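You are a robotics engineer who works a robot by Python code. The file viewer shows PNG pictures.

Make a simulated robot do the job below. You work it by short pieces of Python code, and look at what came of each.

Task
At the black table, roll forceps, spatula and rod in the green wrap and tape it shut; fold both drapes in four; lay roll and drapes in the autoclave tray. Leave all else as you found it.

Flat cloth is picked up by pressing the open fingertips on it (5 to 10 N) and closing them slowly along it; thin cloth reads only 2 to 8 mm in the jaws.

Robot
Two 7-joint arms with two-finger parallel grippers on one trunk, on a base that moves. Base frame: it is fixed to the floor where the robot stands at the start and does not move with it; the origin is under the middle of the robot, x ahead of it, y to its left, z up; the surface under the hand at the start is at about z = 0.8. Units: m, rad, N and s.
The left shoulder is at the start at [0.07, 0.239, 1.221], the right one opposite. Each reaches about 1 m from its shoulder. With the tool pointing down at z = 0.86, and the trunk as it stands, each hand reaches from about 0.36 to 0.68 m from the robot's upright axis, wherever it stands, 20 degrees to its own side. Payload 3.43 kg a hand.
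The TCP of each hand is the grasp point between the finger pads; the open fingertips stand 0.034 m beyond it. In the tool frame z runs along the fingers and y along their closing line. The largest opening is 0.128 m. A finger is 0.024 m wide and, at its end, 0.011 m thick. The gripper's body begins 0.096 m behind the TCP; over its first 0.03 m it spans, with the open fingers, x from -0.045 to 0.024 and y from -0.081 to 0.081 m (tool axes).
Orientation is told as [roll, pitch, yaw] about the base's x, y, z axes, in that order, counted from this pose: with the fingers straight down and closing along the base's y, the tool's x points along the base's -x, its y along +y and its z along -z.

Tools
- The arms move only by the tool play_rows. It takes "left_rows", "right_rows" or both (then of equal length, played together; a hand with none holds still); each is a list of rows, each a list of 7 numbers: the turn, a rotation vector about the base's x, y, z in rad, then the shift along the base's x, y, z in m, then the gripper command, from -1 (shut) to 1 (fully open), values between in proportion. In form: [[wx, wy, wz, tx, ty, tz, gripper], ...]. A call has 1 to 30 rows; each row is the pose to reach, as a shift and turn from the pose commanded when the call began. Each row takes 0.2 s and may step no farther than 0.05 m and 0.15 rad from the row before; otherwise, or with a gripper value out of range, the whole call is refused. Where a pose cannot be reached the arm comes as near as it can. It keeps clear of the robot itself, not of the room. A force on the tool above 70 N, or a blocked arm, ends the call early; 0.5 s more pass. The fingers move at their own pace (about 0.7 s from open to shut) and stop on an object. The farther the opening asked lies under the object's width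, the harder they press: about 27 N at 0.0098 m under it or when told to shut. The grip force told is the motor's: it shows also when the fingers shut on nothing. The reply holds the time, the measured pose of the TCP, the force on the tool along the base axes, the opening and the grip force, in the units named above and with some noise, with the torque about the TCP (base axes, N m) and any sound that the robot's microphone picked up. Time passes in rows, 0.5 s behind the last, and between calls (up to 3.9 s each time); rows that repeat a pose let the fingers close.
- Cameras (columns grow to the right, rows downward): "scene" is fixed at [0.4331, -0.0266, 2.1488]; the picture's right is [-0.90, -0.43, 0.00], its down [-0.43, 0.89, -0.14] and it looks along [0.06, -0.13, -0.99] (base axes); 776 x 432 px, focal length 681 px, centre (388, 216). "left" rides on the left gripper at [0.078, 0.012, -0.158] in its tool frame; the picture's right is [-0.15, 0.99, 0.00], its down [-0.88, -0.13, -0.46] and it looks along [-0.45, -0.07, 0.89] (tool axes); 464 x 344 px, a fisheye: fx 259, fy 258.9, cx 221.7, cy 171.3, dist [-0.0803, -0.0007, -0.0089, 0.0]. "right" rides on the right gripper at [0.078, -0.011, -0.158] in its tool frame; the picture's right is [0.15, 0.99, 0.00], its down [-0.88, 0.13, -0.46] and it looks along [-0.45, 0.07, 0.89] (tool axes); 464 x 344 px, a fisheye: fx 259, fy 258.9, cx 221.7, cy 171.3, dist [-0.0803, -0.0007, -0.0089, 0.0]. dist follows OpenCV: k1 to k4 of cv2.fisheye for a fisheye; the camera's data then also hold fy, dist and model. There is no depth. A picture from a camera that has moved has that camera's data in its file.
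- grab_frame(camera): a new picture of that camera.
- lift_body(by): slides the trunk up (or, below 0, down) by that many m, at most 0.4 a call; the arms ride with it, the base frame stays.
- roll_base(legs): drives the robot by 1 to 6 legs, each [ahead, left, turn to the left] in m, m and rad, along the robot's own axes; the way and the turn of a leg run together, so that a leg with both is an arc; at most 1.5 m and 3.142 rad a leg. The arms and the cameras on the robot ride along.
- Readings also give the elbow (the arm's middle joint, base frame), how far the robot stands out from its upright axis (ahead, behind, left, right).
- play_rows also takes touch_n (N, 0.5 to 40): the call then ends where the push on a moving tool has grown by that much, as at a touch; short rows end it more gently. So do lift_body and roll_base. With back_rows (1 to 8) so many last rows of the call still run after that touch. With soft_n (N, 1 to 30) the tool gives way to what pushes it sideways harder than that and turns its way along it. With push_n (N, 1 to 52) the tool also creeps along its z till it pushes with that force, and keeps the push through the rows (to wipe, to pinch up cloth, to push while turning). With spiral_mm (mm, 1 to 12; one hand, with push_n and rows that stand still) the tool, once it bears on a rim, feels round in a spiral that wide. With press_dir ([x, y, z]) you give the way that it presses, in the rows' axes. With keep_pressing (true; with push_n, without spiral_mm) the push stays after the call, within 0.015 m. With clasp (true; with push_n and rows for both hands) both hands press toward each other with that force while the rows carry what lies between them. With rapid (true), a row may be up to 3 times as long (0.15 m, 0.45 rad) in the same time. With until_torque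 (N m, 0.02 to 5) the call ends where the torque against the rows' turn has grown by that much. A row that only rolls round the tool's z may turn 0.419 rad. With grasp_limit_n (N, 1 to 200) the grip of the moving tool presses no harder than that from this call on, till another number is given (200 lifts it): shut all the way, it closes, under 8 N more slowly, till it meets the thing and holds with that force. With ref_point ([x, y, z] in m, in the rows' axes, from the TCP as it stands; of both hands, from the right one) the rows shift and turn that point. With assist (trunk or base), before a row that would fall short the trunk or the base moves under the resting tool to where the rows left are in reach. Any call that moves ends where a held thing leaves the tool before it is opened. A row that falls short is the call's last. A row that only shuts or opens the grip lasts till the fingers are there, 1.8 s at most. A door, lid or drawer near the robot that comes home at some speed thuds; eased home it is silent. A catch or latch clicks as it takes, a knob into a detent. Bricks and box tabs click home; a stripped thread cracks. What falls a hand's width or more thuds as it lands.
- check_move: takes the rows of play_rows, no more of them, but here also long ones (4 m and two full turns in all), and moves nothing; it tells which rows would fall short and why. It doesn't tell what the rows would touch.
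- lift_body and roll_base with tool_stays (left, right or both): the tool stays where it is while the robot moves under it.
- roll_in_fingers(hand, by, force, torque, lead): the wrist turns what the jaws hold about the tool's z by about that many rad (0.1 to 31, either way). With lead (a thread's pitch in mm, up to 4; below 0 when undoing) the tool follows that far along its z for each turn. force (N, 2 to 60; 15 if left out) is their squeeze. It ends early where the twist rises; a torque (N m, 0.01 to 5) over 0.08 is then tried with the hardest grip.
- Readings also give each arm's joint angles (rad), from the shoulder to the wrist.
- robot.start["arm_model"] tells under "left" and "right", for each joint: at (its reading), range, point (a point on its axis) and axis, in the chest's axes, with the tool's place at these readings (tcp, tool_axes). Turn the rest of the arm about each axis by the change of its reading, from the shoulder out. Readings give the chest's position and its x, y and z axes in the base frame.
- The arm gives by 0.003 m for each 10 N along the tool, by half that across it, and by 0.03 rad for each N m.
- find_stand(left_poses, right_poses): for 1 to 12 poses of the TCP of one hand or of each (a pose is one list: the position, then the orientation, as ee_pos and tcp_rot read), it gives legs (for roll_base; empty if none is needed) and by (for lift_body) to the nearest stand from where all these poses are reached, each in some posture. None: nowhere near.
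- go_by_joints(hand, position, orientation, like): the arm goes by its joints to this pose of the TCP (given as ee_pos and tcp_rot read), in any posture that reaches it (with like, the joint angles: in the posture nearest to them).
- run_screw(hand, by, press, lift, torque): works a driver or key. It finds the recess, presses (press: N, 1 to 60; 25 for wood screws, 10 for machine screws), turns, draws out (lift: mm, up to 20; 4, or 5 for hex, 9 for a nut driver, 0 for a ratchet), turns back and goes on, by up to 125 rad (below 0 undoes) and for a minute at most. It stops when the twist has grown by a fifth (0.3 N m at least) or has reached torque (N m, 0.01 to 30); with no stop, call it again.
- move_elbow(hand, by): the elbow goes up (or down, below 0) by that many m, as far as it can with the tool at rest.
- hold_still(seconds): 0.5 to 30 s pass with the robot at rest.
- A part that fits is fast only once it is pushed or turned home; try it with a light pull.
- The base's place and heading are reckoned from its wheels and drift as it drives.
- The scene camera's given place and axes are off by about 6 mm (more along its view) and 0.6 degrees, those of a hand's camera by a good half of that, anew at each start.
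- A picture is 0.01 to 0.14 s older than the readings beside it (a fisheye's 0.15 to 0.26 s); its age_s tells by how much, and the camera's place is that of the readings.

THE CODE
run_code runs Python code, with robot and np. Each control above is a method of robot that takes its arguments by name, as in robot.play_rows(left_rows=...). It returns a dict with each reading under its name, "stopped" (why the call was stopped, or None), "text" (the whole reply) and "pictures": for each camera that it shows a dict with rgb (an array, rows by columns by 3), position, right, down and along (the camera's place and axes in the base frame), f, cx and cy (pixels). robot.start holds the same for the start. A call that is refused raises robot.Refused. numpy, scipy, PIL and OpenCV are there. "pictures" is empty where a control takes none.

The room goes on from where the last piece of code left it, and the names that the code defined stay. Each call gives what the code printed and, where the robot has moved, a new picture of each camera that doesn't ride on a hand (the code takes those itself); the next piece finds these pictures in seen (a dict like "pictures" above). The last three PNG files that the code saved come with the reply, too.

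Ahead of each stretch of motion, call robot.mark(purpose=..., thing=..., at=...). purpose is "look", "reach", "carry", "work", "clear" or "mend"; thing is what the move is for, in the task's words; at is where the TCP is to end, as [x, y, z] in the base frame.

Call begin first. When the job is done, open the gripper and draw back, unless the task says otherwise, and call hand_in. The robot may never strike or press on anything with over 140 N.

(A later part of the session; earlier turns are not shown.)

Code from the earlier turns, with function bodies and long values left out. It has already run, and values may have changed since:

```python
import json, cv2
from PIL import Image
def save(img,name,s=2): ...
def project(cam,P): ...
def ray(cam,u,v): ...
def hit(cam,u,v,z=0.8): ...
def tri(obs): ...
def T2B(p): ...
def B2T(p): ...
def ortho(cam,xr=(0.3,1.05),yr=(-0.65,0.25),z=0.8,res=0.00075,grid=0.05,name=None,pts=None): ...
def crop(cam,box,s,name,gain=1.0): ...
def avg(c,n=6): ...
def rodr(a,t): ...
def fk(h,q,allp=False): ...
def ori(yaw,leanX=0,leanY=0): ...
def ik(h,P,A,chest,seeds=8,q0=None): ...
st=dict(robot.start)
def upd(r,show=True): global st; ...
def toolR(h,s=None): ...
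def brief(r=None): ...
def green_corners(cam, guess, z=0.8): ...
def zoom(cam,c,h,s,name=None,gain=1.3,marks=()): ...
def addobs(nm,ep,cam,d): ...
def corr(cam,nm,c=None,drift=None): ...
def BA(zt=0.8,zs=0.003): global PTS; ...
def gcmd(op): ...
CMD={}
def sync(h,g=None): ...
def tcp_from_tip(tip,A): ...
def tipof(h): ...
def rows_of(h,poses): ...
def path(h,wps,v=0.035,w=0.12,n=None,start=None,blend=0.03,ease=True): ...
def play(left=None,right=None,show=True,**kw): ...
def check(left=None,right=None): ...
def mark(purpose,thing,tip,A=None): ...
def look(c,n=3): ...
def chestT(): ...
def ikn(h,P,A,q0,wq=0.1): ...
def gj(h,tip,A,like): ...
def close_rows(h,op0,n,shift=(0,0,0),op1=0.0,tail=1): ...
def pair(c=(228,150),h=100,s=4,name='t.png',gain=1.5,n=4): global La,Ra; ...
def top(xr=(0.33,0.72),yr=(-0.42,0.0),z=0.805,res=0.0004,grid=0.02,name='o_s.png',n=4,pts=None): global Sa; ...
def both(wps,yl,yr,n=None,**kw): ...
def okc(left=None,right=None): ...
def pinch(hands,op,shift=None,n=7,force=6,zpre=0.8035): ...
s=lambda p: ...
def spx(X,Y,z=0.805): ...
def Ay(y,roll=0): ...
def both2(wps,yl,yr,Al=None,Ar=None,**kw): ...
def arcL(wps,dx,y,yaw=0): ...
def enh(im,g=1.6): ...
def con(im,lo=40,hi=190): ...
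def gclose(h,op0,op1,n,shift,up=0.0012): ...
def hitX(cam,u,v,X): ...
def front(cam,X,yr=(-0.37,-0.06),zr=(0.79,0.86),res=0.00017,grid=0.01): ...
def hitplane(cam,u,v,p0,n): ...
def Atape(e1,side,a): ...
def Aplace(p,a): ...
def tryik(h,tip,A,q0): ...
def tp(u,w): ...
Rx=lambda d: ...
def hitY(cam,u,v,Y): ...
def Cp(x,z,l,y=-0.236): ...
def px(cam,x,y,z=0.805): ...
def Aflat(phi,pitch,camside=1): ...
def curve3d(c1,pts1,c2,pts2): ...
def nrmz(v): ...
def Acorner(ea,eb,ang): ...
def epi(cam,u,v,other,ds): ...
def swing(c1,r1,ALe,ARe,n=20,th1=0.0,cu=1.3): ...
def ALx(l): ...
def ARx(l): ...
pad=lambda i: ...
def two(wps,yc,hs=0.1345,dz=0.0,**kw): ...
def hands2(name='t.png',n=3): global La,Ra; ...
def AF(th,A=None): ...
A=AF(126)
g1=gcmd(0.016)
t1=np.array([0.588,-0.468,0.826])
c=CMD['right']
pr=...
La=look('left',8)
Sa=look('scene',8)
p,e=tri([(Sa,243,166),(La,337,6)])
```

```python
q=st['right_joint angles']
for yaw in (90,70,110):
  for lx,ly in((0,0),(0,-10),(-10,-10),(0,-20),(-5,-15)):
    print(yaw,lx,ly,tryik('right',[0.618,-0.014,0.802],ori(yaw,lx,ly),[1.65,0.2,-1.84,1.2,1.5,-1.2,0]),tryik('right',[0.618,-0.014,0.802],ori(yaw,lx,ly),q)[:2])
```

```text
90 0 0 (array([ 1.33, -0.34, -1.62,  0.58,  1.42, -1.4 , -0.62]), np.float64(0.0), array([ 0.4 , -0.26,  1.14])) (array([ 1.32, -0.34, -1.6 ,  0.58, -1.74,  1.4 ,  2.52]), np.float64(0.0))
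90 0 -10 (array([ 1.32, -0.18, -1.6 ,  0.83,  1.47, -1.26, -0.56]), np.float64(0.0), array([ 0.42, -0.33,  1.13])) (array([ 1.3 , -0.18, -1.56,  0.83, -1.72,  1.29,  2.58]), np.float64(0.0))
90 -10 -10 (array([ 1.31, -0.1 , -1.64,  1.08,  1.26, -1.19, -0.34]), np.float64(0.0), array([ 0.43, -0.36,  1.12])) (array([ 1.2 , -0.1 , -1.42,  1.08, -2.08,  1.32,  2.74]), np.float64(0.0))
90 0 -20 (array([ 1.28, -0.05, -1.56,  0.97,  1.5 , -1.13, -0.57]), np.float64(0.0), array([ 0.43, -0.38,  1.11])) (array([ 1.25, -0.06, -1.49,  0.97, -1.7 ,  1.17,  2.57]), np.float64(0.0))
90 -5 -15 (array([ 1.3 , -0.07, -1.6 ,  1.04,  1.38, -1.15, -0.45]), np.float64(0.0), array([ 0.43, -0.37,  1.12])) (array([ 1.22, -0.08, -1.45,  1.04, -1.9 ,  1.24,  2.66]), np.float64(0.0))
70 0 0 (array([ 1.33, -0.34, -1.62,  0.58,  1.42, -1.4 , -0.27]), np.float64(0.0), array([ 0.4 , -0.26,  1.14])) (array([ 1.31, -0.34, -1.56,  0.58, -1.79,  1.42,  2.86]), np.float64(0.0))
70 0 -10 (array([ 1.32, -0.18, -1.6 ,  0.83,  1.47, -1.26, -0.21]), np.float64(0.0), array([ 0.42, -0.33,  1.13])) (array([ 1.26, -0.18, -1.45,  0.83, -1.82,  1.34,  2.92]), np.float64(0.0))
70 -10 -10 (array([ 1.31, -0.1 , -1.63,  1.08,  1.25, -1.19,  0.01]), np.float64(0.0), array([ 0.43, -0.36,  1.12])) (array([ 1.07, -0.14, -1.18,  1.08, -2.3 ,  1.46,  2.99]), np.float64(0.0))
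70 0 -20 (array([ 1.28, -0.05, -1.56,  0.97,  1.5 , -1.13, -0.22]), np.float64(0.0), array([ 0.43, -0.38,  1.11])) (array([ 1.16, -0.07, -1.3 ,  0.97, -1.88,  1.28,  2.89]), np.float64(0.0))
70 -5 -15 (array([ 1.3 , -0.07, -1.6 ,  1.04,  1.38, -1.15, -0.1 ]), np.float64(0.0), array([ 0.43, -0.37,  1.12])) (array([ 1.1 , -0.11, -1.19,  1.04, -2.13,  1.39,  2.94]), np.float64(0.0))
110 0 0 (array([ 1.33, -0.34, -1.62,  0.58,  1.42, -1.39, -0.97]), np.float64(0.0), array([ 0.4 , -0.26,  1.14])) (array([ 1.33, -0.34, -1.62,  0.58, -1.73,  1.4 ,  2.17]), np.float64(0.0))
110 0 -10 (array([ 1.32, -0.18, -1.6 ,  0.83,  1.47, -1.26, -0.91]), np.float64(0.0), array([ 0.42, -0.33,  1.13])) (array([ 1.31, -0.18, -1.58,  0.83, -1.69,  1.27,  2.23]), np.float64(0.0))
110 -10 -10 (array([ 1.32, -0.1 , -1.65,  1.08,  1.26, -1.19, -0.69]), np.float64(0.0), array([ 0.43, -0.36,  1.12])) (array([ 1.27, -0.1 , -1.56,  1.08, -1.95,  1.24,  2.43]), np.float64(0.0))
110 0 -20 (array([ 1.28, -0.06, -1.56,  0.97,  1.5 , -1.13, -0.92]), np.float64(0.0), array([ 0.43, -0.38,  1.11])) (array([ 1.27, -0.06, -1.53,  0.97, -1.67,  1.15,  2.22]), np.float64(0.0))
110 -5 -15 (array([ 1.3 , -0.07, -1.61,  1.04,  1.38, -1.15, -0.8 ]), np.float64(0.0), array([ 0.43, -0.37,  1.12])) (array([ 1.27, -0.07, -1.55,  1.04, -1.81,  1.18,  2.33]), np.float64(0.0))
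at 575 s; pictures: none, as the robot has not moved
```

```python
def Avert(hd,pit):
    h,p=np.radians(hd),np.radians(pit)
    z=np.array([np.cos(h)*np.cos(p),np.sin(h)*np.cos(p),-np.sin(p)]);x=np.array([-np.cos(h)*np.sin(p),-np.sin(h)*np.sin(p),-np.cos(p)])
    return np.stack([x,np.cross(z,x),z],1)
AP=ori(100,0,0);u=np.array([np.cos(np.radians(10)),np.sin(np.radians(10)),0]);Ct=np.array([0.6045,-0.014,0.8035])
c1=Ct+u*(0.006+0.017);c0=Ct+u*(-0.001-0.017)
pr=path('right',[([0.57,-0.10,0.90],AP,gcmd(0.034)),(c0+[0,0,0.045],AP,gcmd(0.034)),(c0+[0,0,0.012],AP,gcmd(0.034))],v=0.025,w=0.1,blend=0.025)
pl=path('left',[([0.43,0.06,1.0],Avert(-55,40),gcmd(0.03))],n=12)
print(len(pr),tryik('left',[0.43,0.06,1.0],Avert(-55,40),st['left_joint angles']))
ok=okc(pl,pr+path('right',[(c0,AP,None),(c1,AP,None)],n=4,start=dict(p=pr[-1][0],A=AP,g=pr[-1][2])))
if ok:
    mark('reach','teal drape',c1,AP)
    play(pl,pr)
    hands2();Sa=look('scene',3)
```

```text
25 (array([ 1.43,  1.5 , -1.63,  2.38,  1.54, -0.58, -0.15]), np.float64(0.0), array([0.07, 0.47, 1.22]))
check: every row is in reach
L T [0.4147 0.0821 1.0218] z [ 0.44 -0.63 -0.64] x [-0.37  0.53 -0.76] F [-1.6  0.9  2.6] op 0.0293 g 0.0 q [ 1.73  1.5  -1.94  2.38  1.53 -0.55 -0.14] elb [0.07 0.46 1.23]
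R T [ 0.5862 -0.0176  0.8496] z [ 0. -0. -1.] x [ 0.18 -0.98  0.  ] F [0.2 0.6 0.3] op 0.0346 g 0.0 q [ 1.33 -0.23 -1.6   0.89 -1.78  1.44  2.54] elb [ 0.41 -0.31  1.14]
t 580.9 chest [-0.05  -0.199  1.236]
at 581 s; pictures: scene, t.png
```

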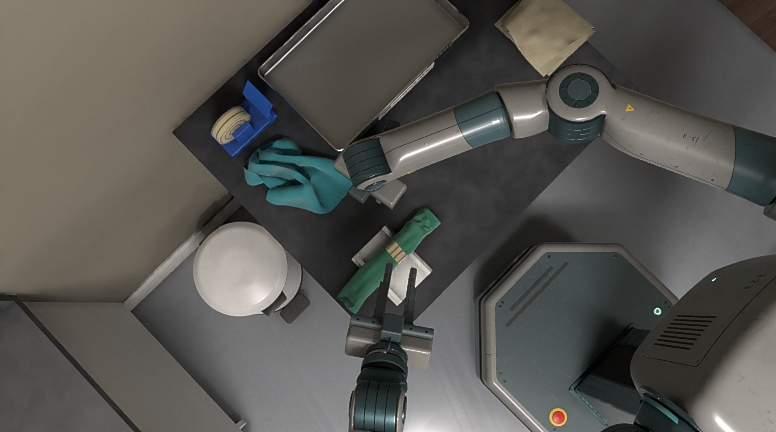

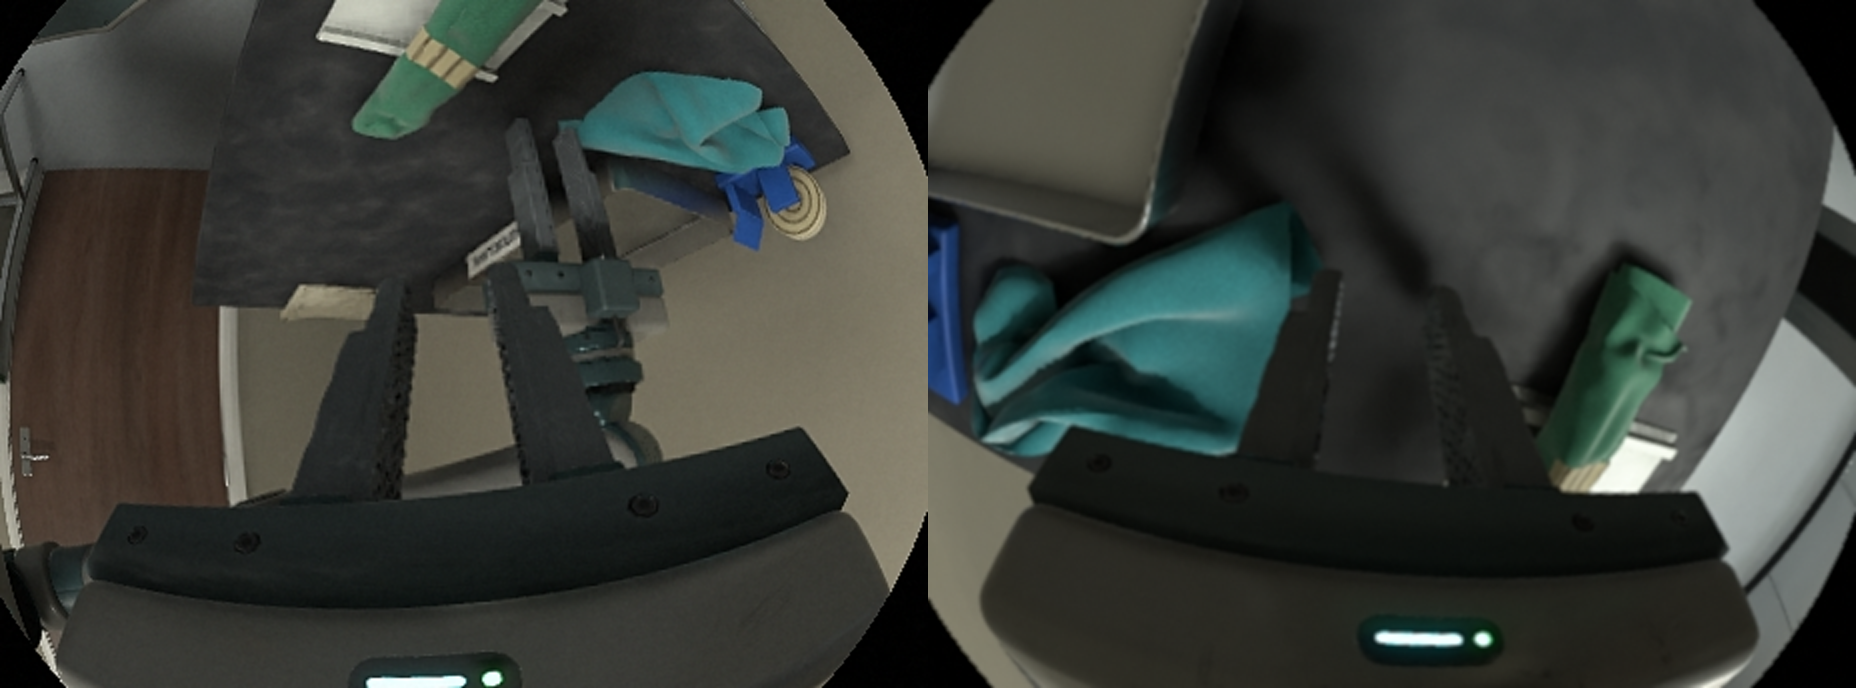

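```python
pr=path('right',[(c0-u*0.001,AP,None),(c1,AP,None)],v=0.007,blend=0.002)
play(right=pr+[pr[-1]])
La=look('left',5);Ra=look('right',5)
Image.fromarray(np.hstack([cv2.rotate(zoom(La,(305,72),45,10,gain=1.4),cv2.ROTATE_180),zoom(Ra,(215,125),75,6,gain=1.7)])).save('t.png')
```

```text
L T [0.4148 0.0822 1.0218] z [ 0.44 -0.63 -0.64] x [-0.37  0.53 -0.76] F [-1.7  0.6  2.8] op 0.0293 g 0.0 q [ 1.73  1.5  -1.94  2.38  1.52 -0.55 -0.14] elb [0.07 0.46 1.23]
R T [ 0.6275 -0.0109  0.8372] z [ 0. -0. -1.] x [ 0.18 -0.98  0.  ] F [-0.   0.6 -0.2] op 0.0346 g 0.1 q [ 1.32 -0.38 -1.58  0.48 -1.76  1.4   2.28] elb [ 0.39 -0.25  1.14]
t 584.3 chest [-0.05  -0.199  1.236]
at 584 s; pictures: scene, t.png
```

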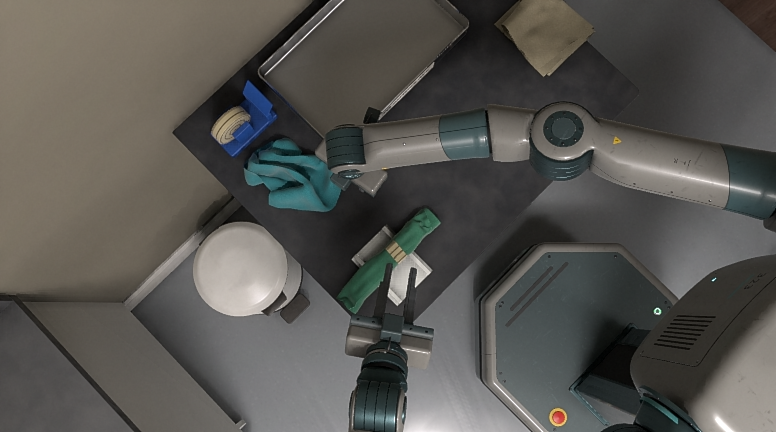

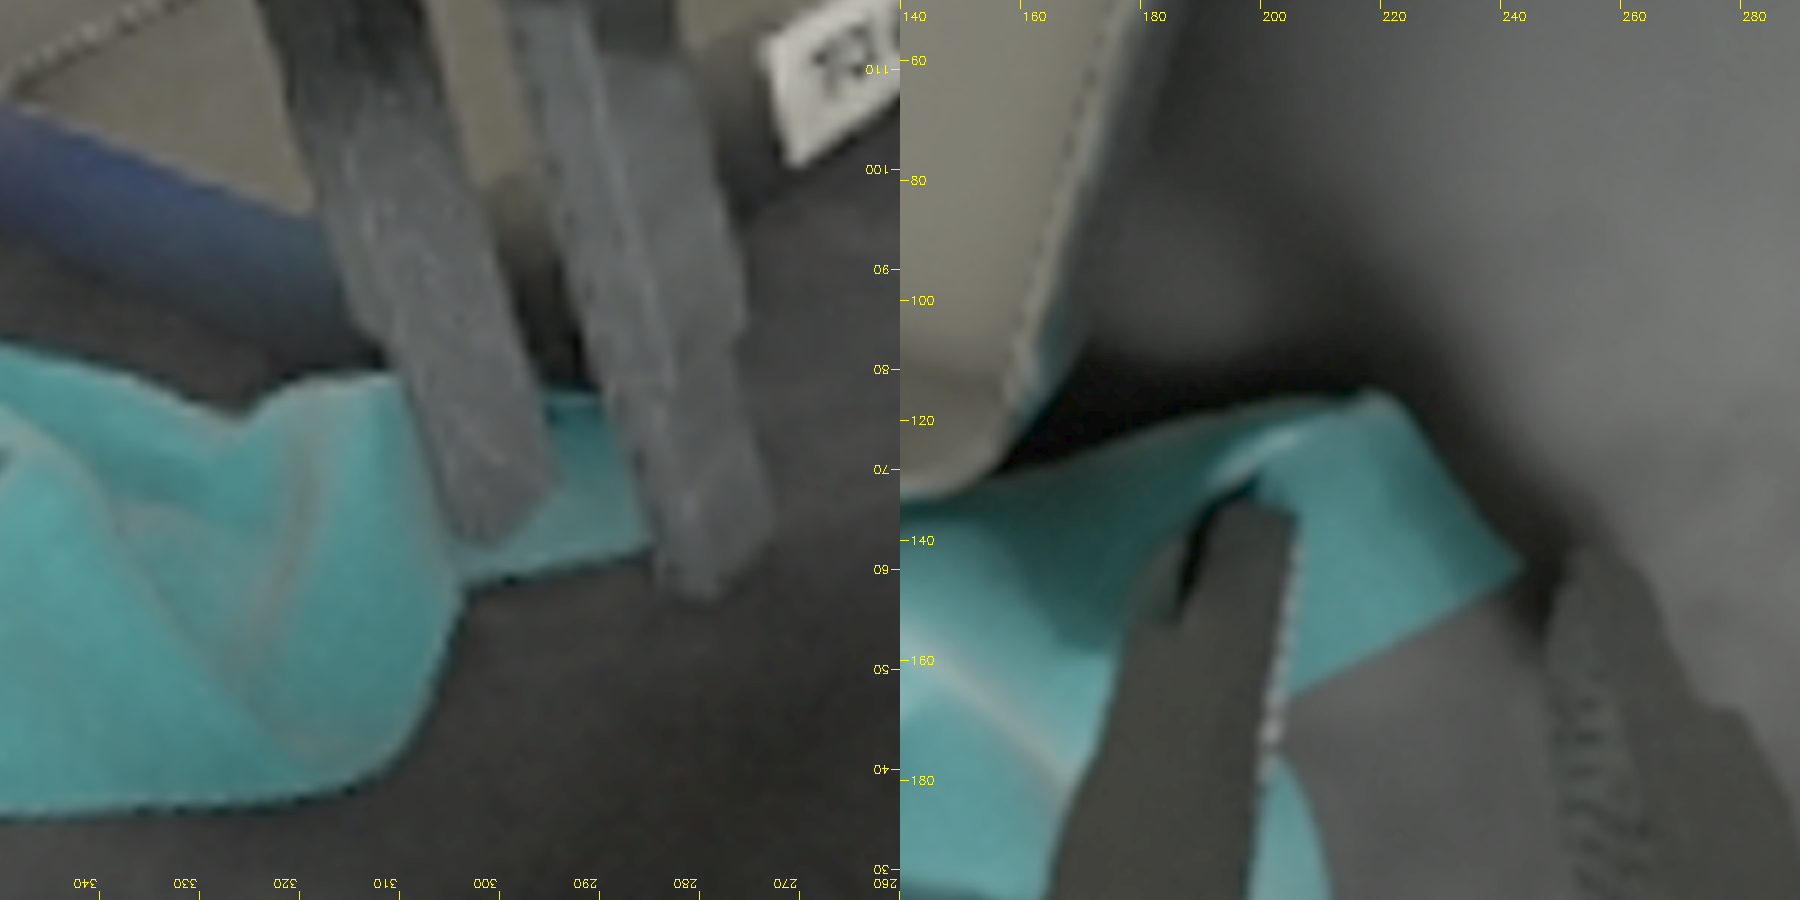

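```python
cn=B2T(hit(Ra,244,145,0.802));print(cn,(cn-tipof('right'))@u)
c2=c1+u*0.008
pr=path('right',[(c2,AP,gcmd(0.029))],n=3,ease=False)
print(okc(right=pr))
play(right=pr+[pr[-1]],show=False)
Ra=look('right',3);a=zoom(Ra,(222,135),50,8,gain=1.7)
cn=B2T(hit(Ra,244,145,0.802))
Image.fromarray(a).save('t.png');brief()
```

```text
[ 0.61610505 -0.02021838  0.802     ] -0.012801333313576576
check: right hand would fall short: row 3 (row 3: joint 2 at its end (1 is at the shoulder); short by 0.004 m and 0.0 rad; the last pose is in reach with the trunk moved by -0.05 m; with assist the robot looks for a place from which the rows are in reach)
False
L T [0.4148 0.0822 1.022 ] z [ 0.44 -0.63 -0.64] x [-0.37  0.53 -0.76] F [-2.   0.3  2.3] op 0.0293 g 0.1 q [ 1.74  1.5  -1.94  2.39  1.54 -0.56 -0.14] elb [0.07 0.46 1.23]
R T [ 0.6317 -0.0106  0.8382] z [-0. -0. -1.] x [ 0.18 -0.98  0.  ] F [-0.4  0.7  0.2] op 0.0308 g 0.0 q [ 1.32 -0.4  -1.57  0.44 -1.76  1.4   2.25] elb [ 0.39 -0.24  1.14]
t 585.1 chest [-0.05  -0.199  1.231]
at 585 s; pictures: scene, t.png
```

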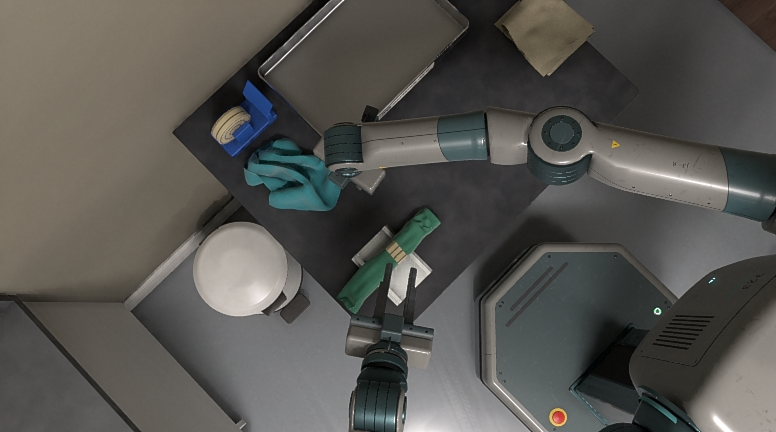

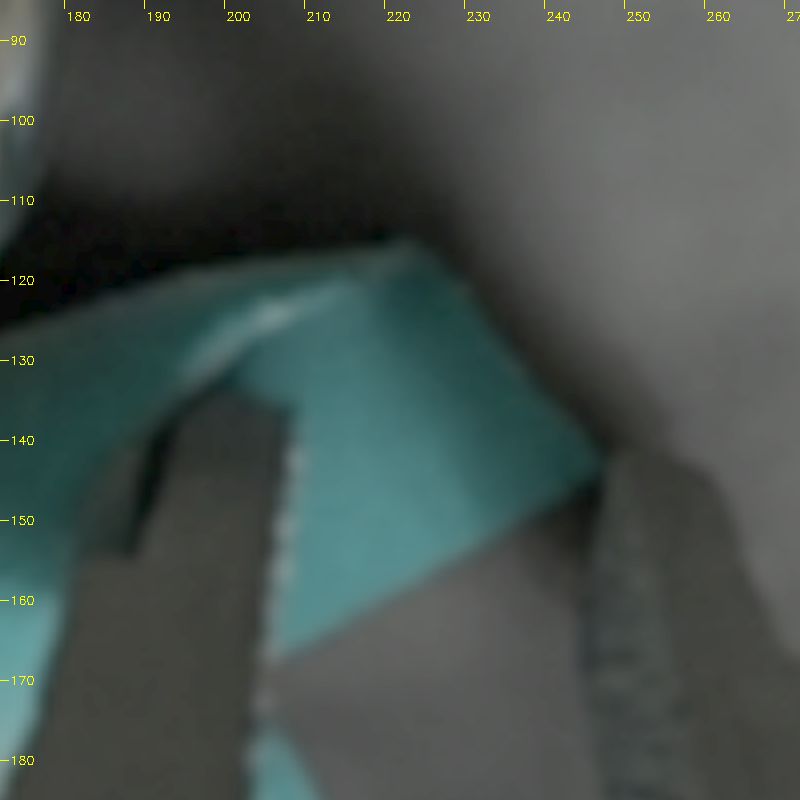

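```python
sync('right',gcmd(0.029));t=tipof('right');print(t,B2T(hit(Ra,248,143,0.802)))
for tgt in ([0.634,-0.018,0.8035],[0.634,-0.018,0.799],[0.636,-0.018,0.799]):
    okc(right=path('right',[(tgt,AP,gcmd(0.025))],n=2,ease=False))
```

```text
[ 0.63167239 -0.01072455  0.80420034] [ 0.61755716 -0.02241492  0.802     ]
check: every row is in reach
check: every row is in reach
check: every row is in reach
at 585 s; pictures: scene
```

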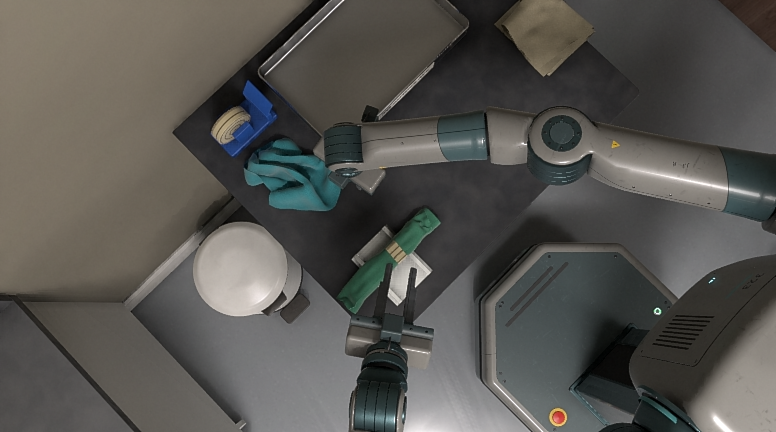

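```python
pr=path('right',[([0.635,-0.017,0.8045],AP,gcmd(0.026))],n=3,ease=False)
play(right=pr,show=False)
r=pinch(['right'],0.026,shift={'right':-u*0.004},n=7,force=5)
La=look('left',5);Ra=look('right',5)
Image.fromarray(np.hstack([cv2.rotate(zoom(La,(305,72),45,10,gain=1.4),cv2.ROTATE_180),zoom(Ra,(222,135),75,6,gain=1.7)])).save('t.png')
```

```text
pressed {'right': (array([ 0.635 , -0.0165,  0.8015]), [-0.3, -0.3, 6.1])}
L T [0.4144 0.0823 1.022 ] z [ 0.44 -0.63 -0.64] x [-0.37  0.53 -0.76] F [-2.3  0.7  2.7] op 0.0293 g 0.2 q [ 1.74  1.5  -1.94  2.39  1.54 -0.56 -0.14] elb [0.07 0.46 1.23]
R T [ 0.6311 -0.0171  0.8357] z [ 0.01  0.   -1.  ] x [ 0.18 -0.98 -0.  ] F [0.5 1.2 5.9] op 0.0 g 21.3 q [ 1.32 -0.35 -1.58  0.53 -1.76  1.4   2.3 ] elb [ 0.4  -0.26  1.13]
t 596.2 chest [-0.05  -0.199  1.231]
at 596 s; pictures: scene, t.png
```

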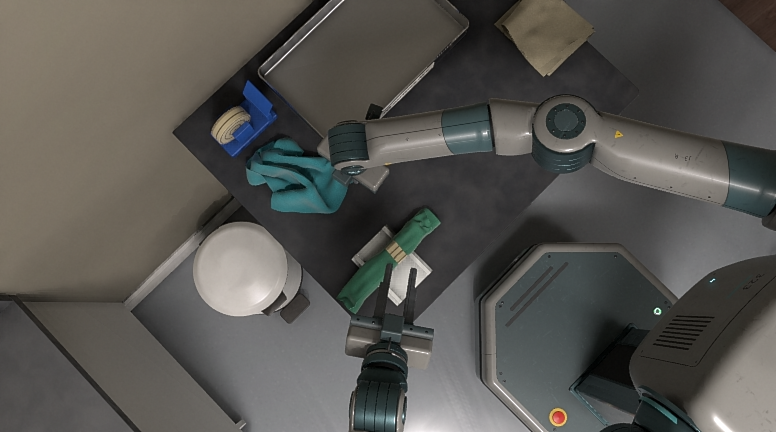

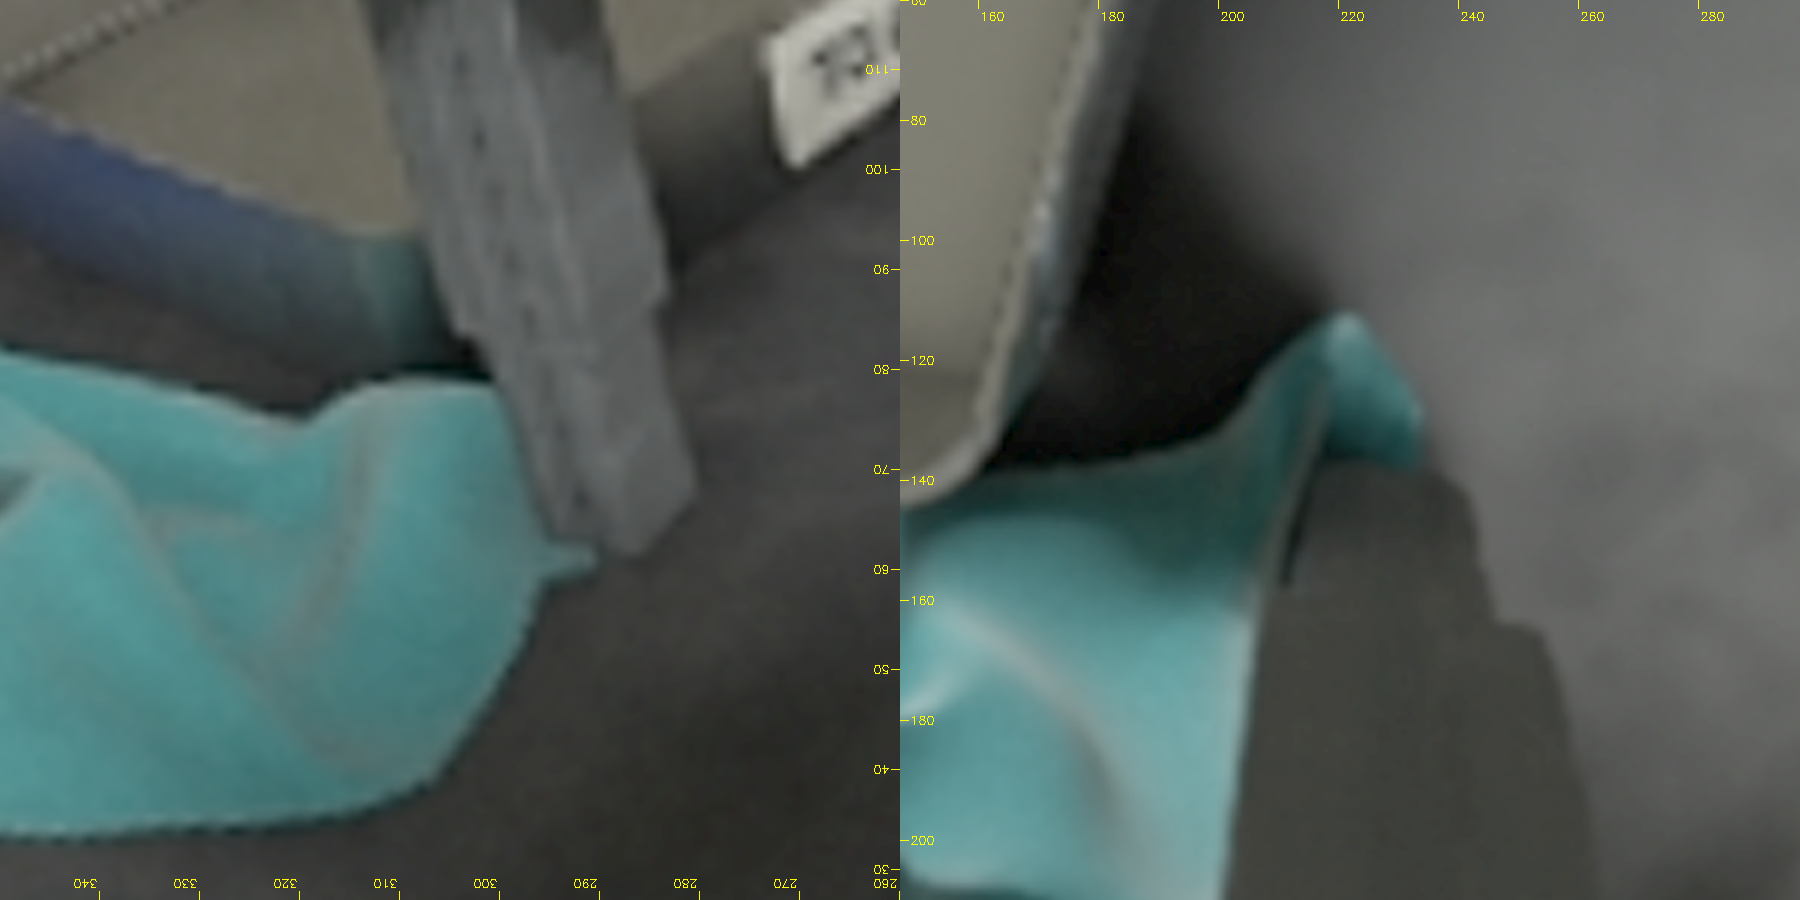

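```python
t=tipof('right')
mark('carry','teal drape',[0.52,-0.22,1.19],AP)
pr=path('right',[([0.625,-0.022,0.828],AP,-1)],n=5)
play(right=pr)
La=look('left',5);Ra=look('right',5)
Image.fromarray(np.hstack([cv2.rotate(zoom(La,(300,78),45,10,gain=1.4),cv2.ROTATE_180),zoom(Ra,(222,135),75,6,gain=1.7)])).save('t.png')
```

```text
L T [0.4147 0.0824 1.0218] z [ 0.44 -0.63 -0.64] x [-0.37  0.53 -0.76] F [-1.6  0.1  2.9] op 0.0293 g 0.1 q [ 1.74  1.5  -1.94  2.39  1.54 -0.56 -0.14] elb [0.07 0.46 1.23]
R T [ 0.6242 -0.0213  0.8617] z [-0.01  0.   -1.  ] x [ 0.17 -0.99 -0.  ] F [ 0.2  0.5 -0.2] op 0.0 g 20.7 q [ 1.36 -0.29 -1.56  0.66 -1.75  1.45  2.38] elb [ 0.41 -0.28  1.15]
t 598.5 chest [-0.05  -0.199  1.231]
at 599 s; pictures: scene, t.png
```

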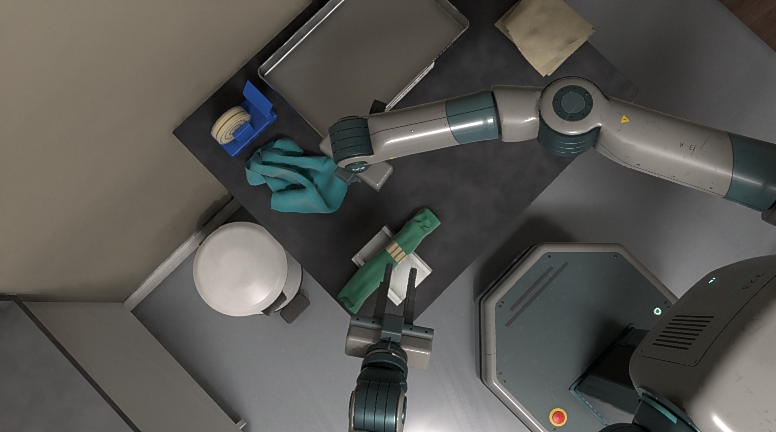

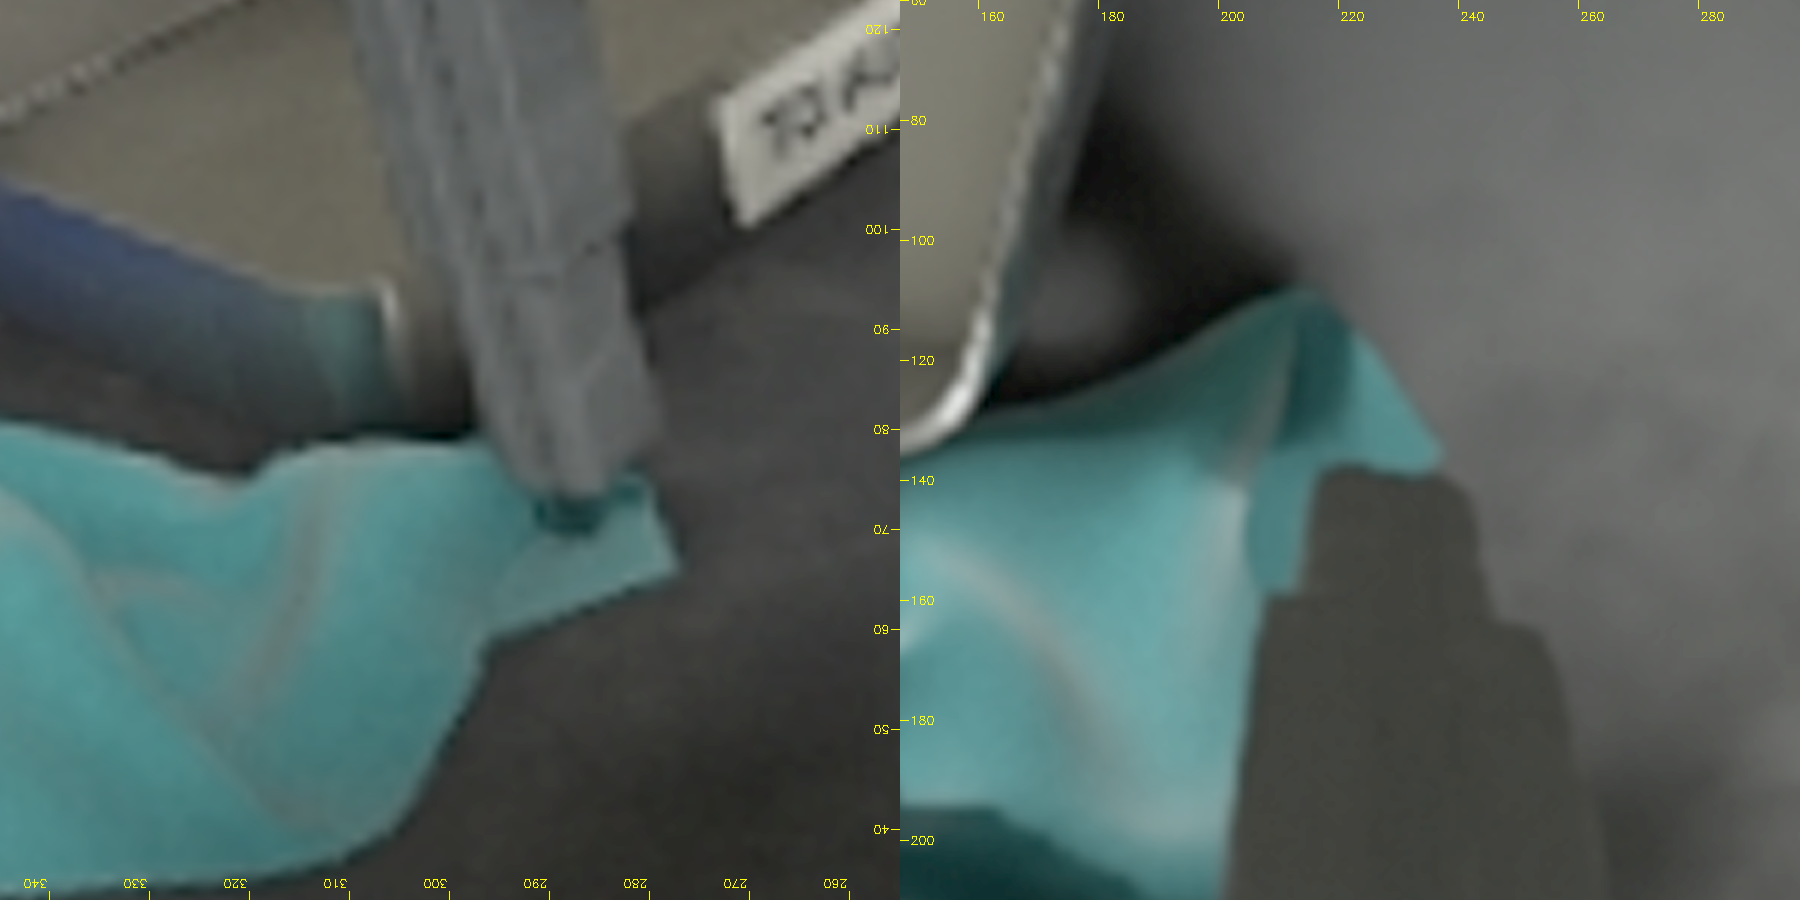

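```python
La=look('left',8);Ra=look('right',6)
a=ortho(La,(0.58,0.72),(-0.07,0.07),0.802,0.00016,grid=0.01);b=ortho(Ra,(0.58,0.72),(-0.07,0.07),0.802,0.00016,grid=0.01)
Image.fromarray(con(np.hstack([a,b]),10,170)).save('t.png')
p,e=tri([(La,277,66),(Ra,237.5,136)]);print(B2T(p),e)
print(B2T(hit(La,277,66,0.802)),B2T(hit(Ra,237.5,136,0.802)),B2T(hit(La,296.5,59,0.802)))
```

```text
[ 0.61456582 -0.02912438  0.80077476] [array([ 1. , -0.1]), array([ 1.7, -0.8])]
[ 0.6118401  -0.02898333  0.802     ] [ 0.61596234 -0.02825886  0.802     ] [0.62874592 0.0053625  0.802     ]
at 599 s; pictures: t.png
```

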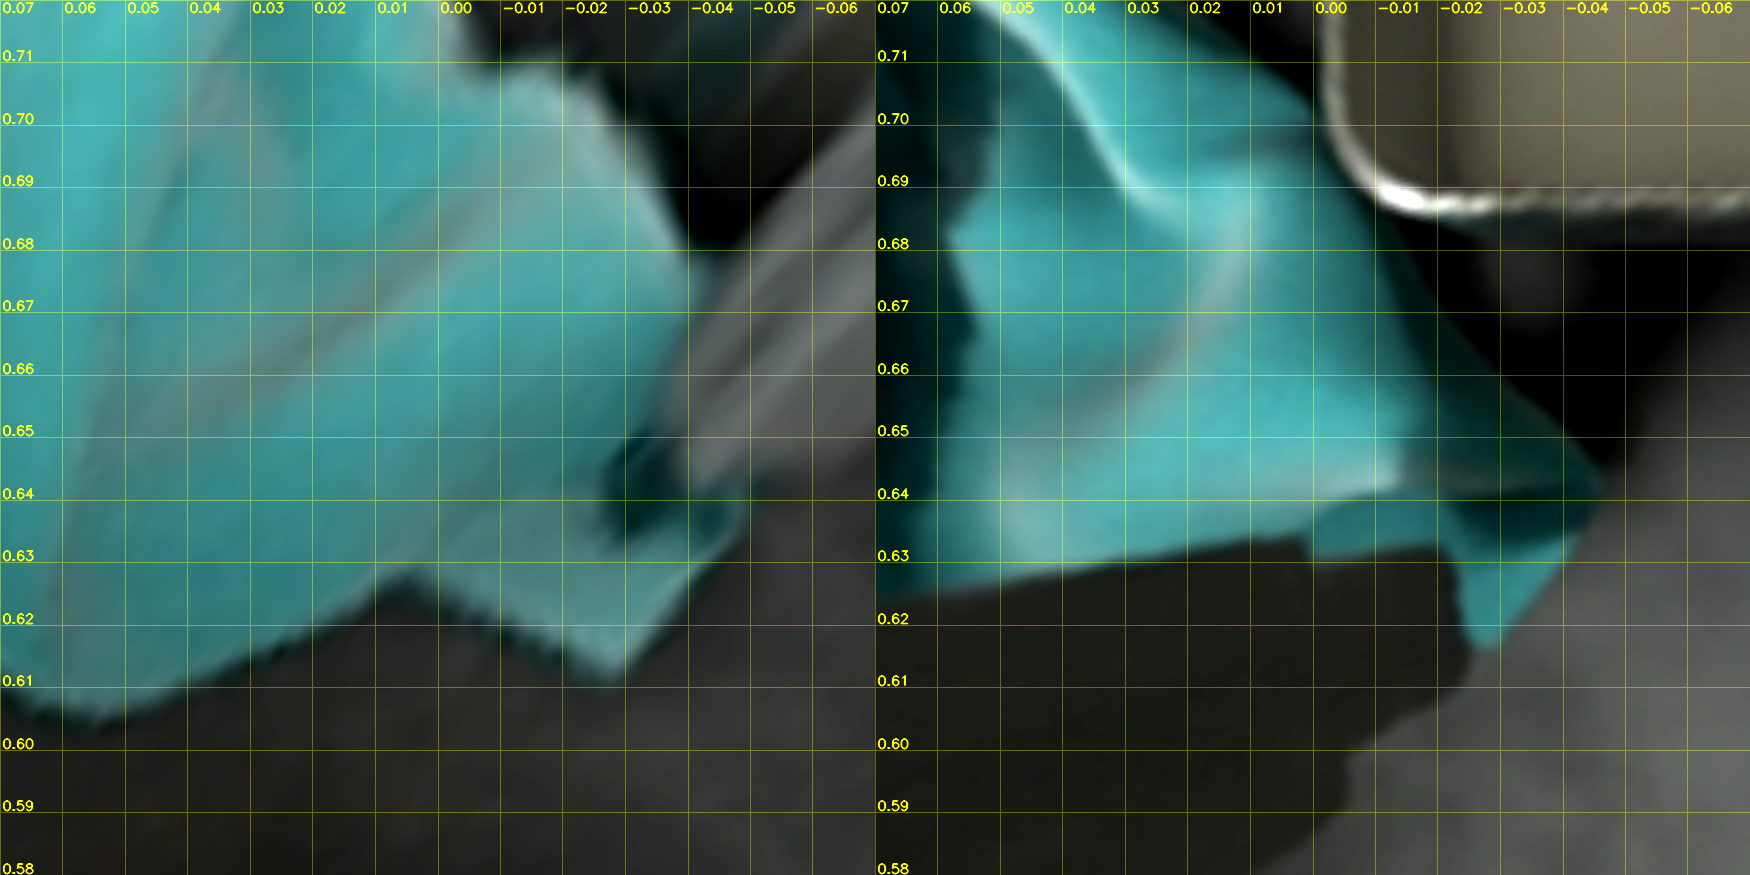

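```python
AP2=ori(152,0,0);e2=np.array([np.cos(np.radians(62)),np.sin(np.radians(62)),0]);e1=np.array([e2[1],-e2[0],0])
op=0.038
cB=np.array([0.6355,-0.0095,0.8042]);cA=cB-np.array([0.024,0.017,0])
mark('mend','teal drape',cB,AP2)
r=robot.lift_body(by=-0.08,tool_stays='both');upd(r,False);print(r['stopped'])
sync('left',CMD['left']['g']);sync('right',-1);brief()
pr=path('right',[(cA+[0,0,0.018],AP2,gcmd(op))],n=9)
pr+=path('right',[(cA,AP2,None),(cB,AP2,None)],v=0.007,blend=0.002,start=dict(p=pr[-1][0],A=AP2,g=pr[-1][2]))
if okc(right=pr):
    play(right=pr+[pr[-1]])
    La=look('left',5);Ra=look('right',5)
    Image.fromarray(np.hstack([cv2.rotate(zoom(La,(300,70),45,10,gain=1.4),cv2.ROTATE_180),zoom(Ra,(222,135),75,6,gain=1.7)])).save('t.png')
```

```text
None
L T [0.4147 0.0827 1.0227] z [ 0.44 -0.63 -0.64] x [-0.37  0.53 -0.76] F [-2.2  0.2  2.3] op 0.0293 g 0.0 q [ 1.9   1.52 -1.83  2.4   1.73 -0.74 -0.13] elb [0.07 0.46 1.16]
R T [ 0.6246 -0.0222  0.8626] z [-0.01  0.   -1.  ] x [ 0.17 -0.99 -0.  ] F [0.3 0.9 0.3] op 0.0 g 21.2 q [ 1.46 -0.26 -1.51  0.76 -1.7   1.55  2.43] elb [ 0.42 -0.3   1.11]
t 600.3 chest [-0.05  -0.199  1.154]
check: every row is in reach
L T [0.4146 0.0828 1.0221] z [ 0.44 -0.63 -0.64] x [-0.37  0.53 -0.76] F [-2.2  0.1  2.6] op 0.0293 g 0.1 q [ 1.9   1.52 -1.83  2.4   1.73 -0.74 -0.13] elb [0.07 0.46 1.16]
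R T [ 0.6357 -0.0091  0.837 ] z [-0.  0. -1.] x [ 0.88 -0.47 -0.  ] F [-0.2  0.5  0.1] op 0.0365 g 0.0 q [ 1.44 -0.35 -1.56  0.56 -1.69  1.5   1.41] elb [ 0.4  -0.26  1.1 ]
t 604.3 chest [-0.05  -0.199  1.154]
at 604 s; pictures: scene, t.png
```

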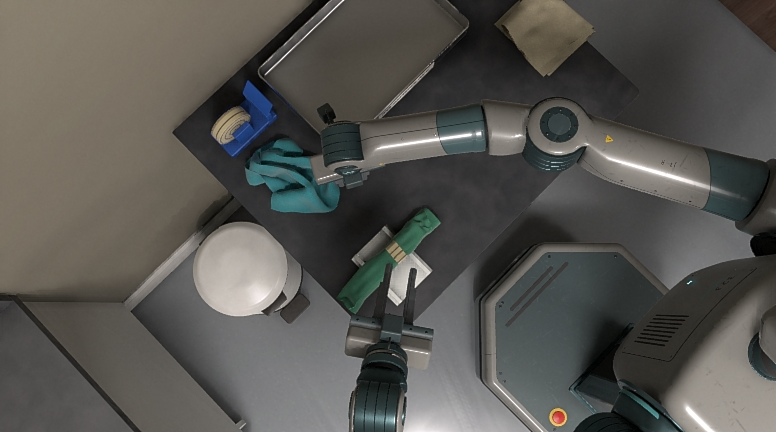

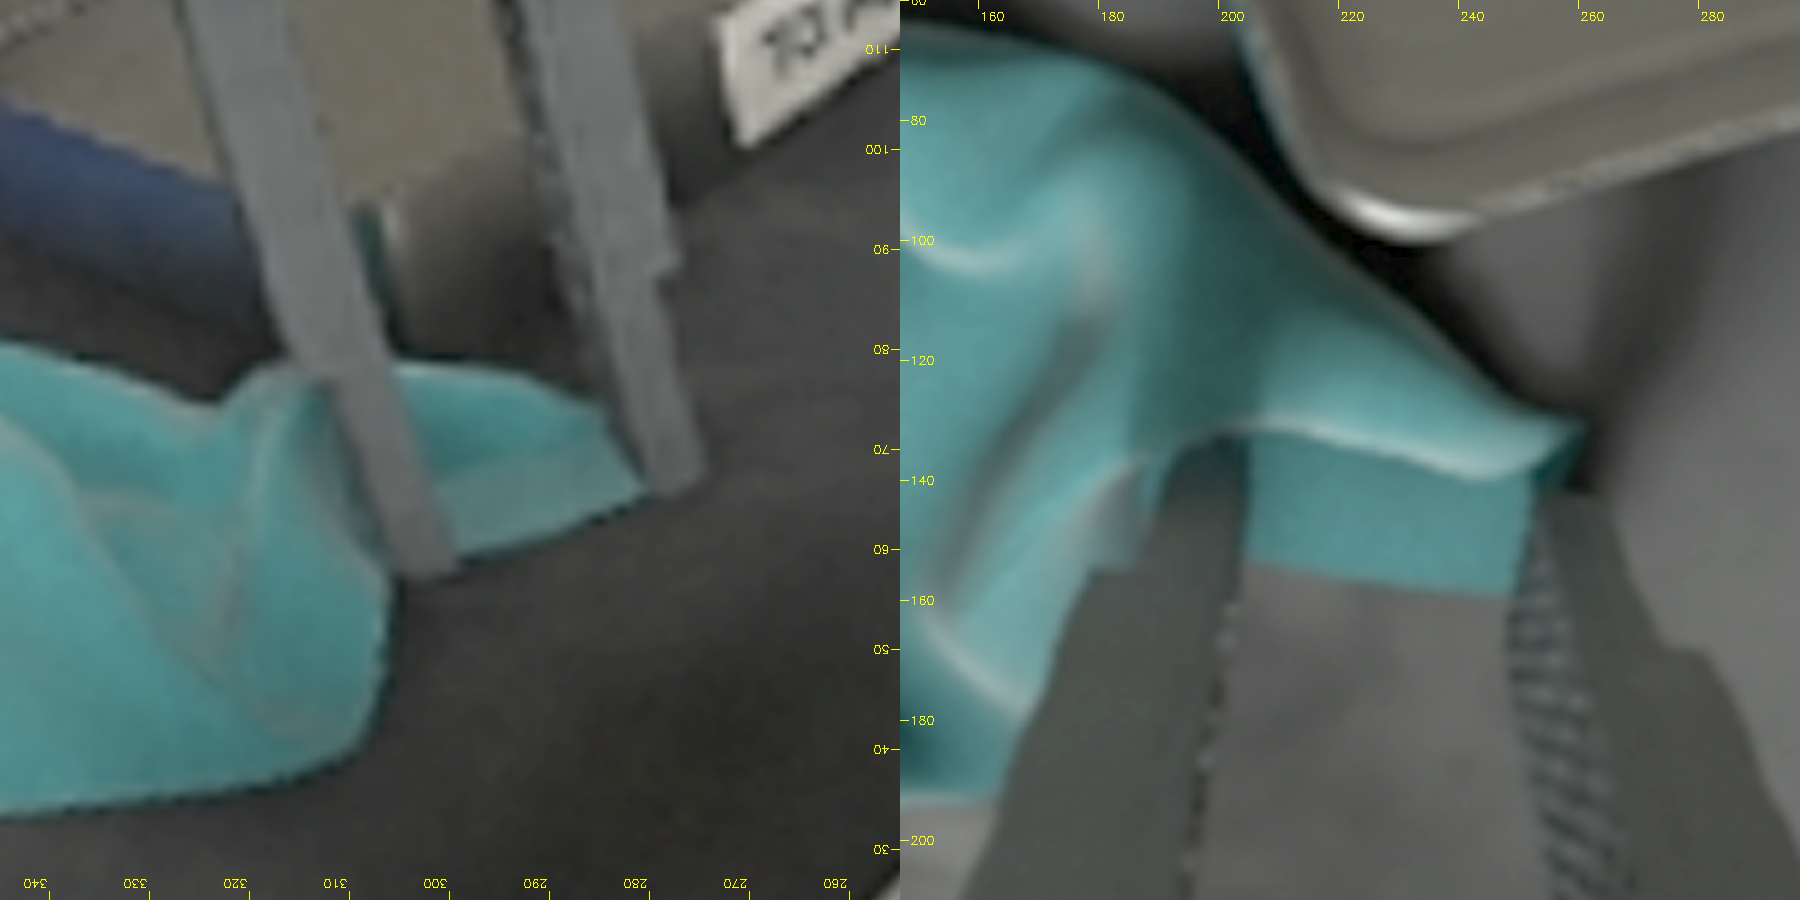

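```python
t=tipof('right');print(t)
cC=cB+e2*0.0095+e1*0.001;cC[2]=0.8065
pr=path('right',[(cB+[0,0,0.003],AP2,gcmd(0.038)),(cC,AP2,gcmd(0.042))],n=5,ease=False,blend=0)
if okc(right=pr+path('right',[(cC-[0,0,0.008],AP2,None)],n=1,ease=False,start=dict(p=pr[-1][0],A=AP2,g=pr[-1][2]))):
    play(right=pr+[pr[-1]])
    La=look('left',5);Ra=look('right',5)
    Image.fromarray(np.hstack([cv2.rotate(zoom(La,(300,70),45,10,gain=1.4),cv2.ROTATE_180),zoom(Ra,(222,135),75,6,gain=1.7)])).save('t.png')
```

```text
[ 0.63557174 -0.00909447  0.80300015]
check: right hand would fall short: row 6 (row 6: joint 2 at its end (1 is at the shoulder); short by 0.008 m and 0.0 rad; the last pose is in reach with the trunk moved by -0.05 m; with assist the robot looks for a place from which the rows are in reach)
at 604 s; pictures: scene
```

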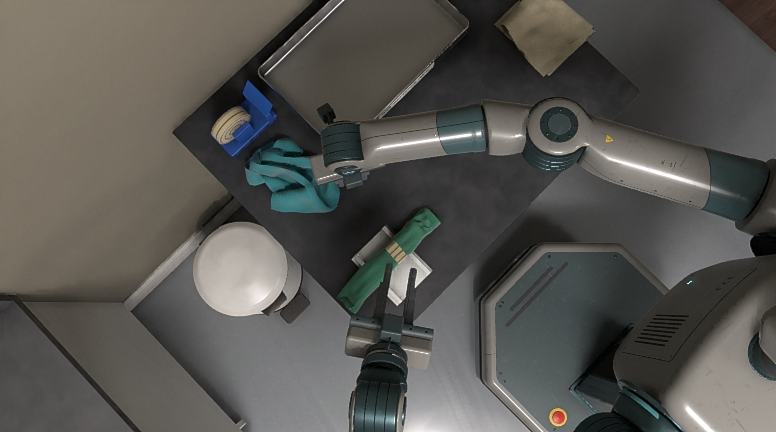

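```python
play(right=pr+[pr[-1]],show=False)
r=robot.lift_body(by=-0.05,tool_stays='both');upd(r,False);print(r['stopped'])
sync('left',CMD['left']['g']);sync('right',gcmd(0.042));brief();print(tipof('right'))
okc(right=path('right',[(cC-[0,0,0.008],AP2,None)],n=1,ease=False))
La=look('left',5);Ra=look('right',5)
Image.fromarray(np.hstack([cv2.rotate(zoom(La,(300,70),45,10,gain=1.4),cv2.ROTATE_180),zoom(Ra,(222,135),75,6,gain=1.7)])).save('t.png')
```

```text
None
L T [0.4148 0.0821 1.0219] z [ 0.44 -0.63 -0.64] x [-0.37  0.53 -0.76] F [-1.8  0.4  2.8] op 0.0293 g 0.0 q [ 1.9   1.51 -1.83  2.4   1.73 -0.74 -0.13] elb [0.07 0.46 1.16]
R T [ 0.6396 -0.0022  0.8394] z [-0.  0. -1.] x [ 0.88 -0.47 -0.  ] F [0.  0.8 0.4] op 0.0422 g 0.2 q [ 1.44 -0.39 -1.55  0.47 -1.68  1.49  1.36] elb [ 0.4  -0.24  1.11]
t 606.4 chest [-0.05  -0.199  1.154]
[ 0.63960323 -0.00204747  0.80540022]
check: every row is in reach
at 606 s; pictures: scene, t.png
```

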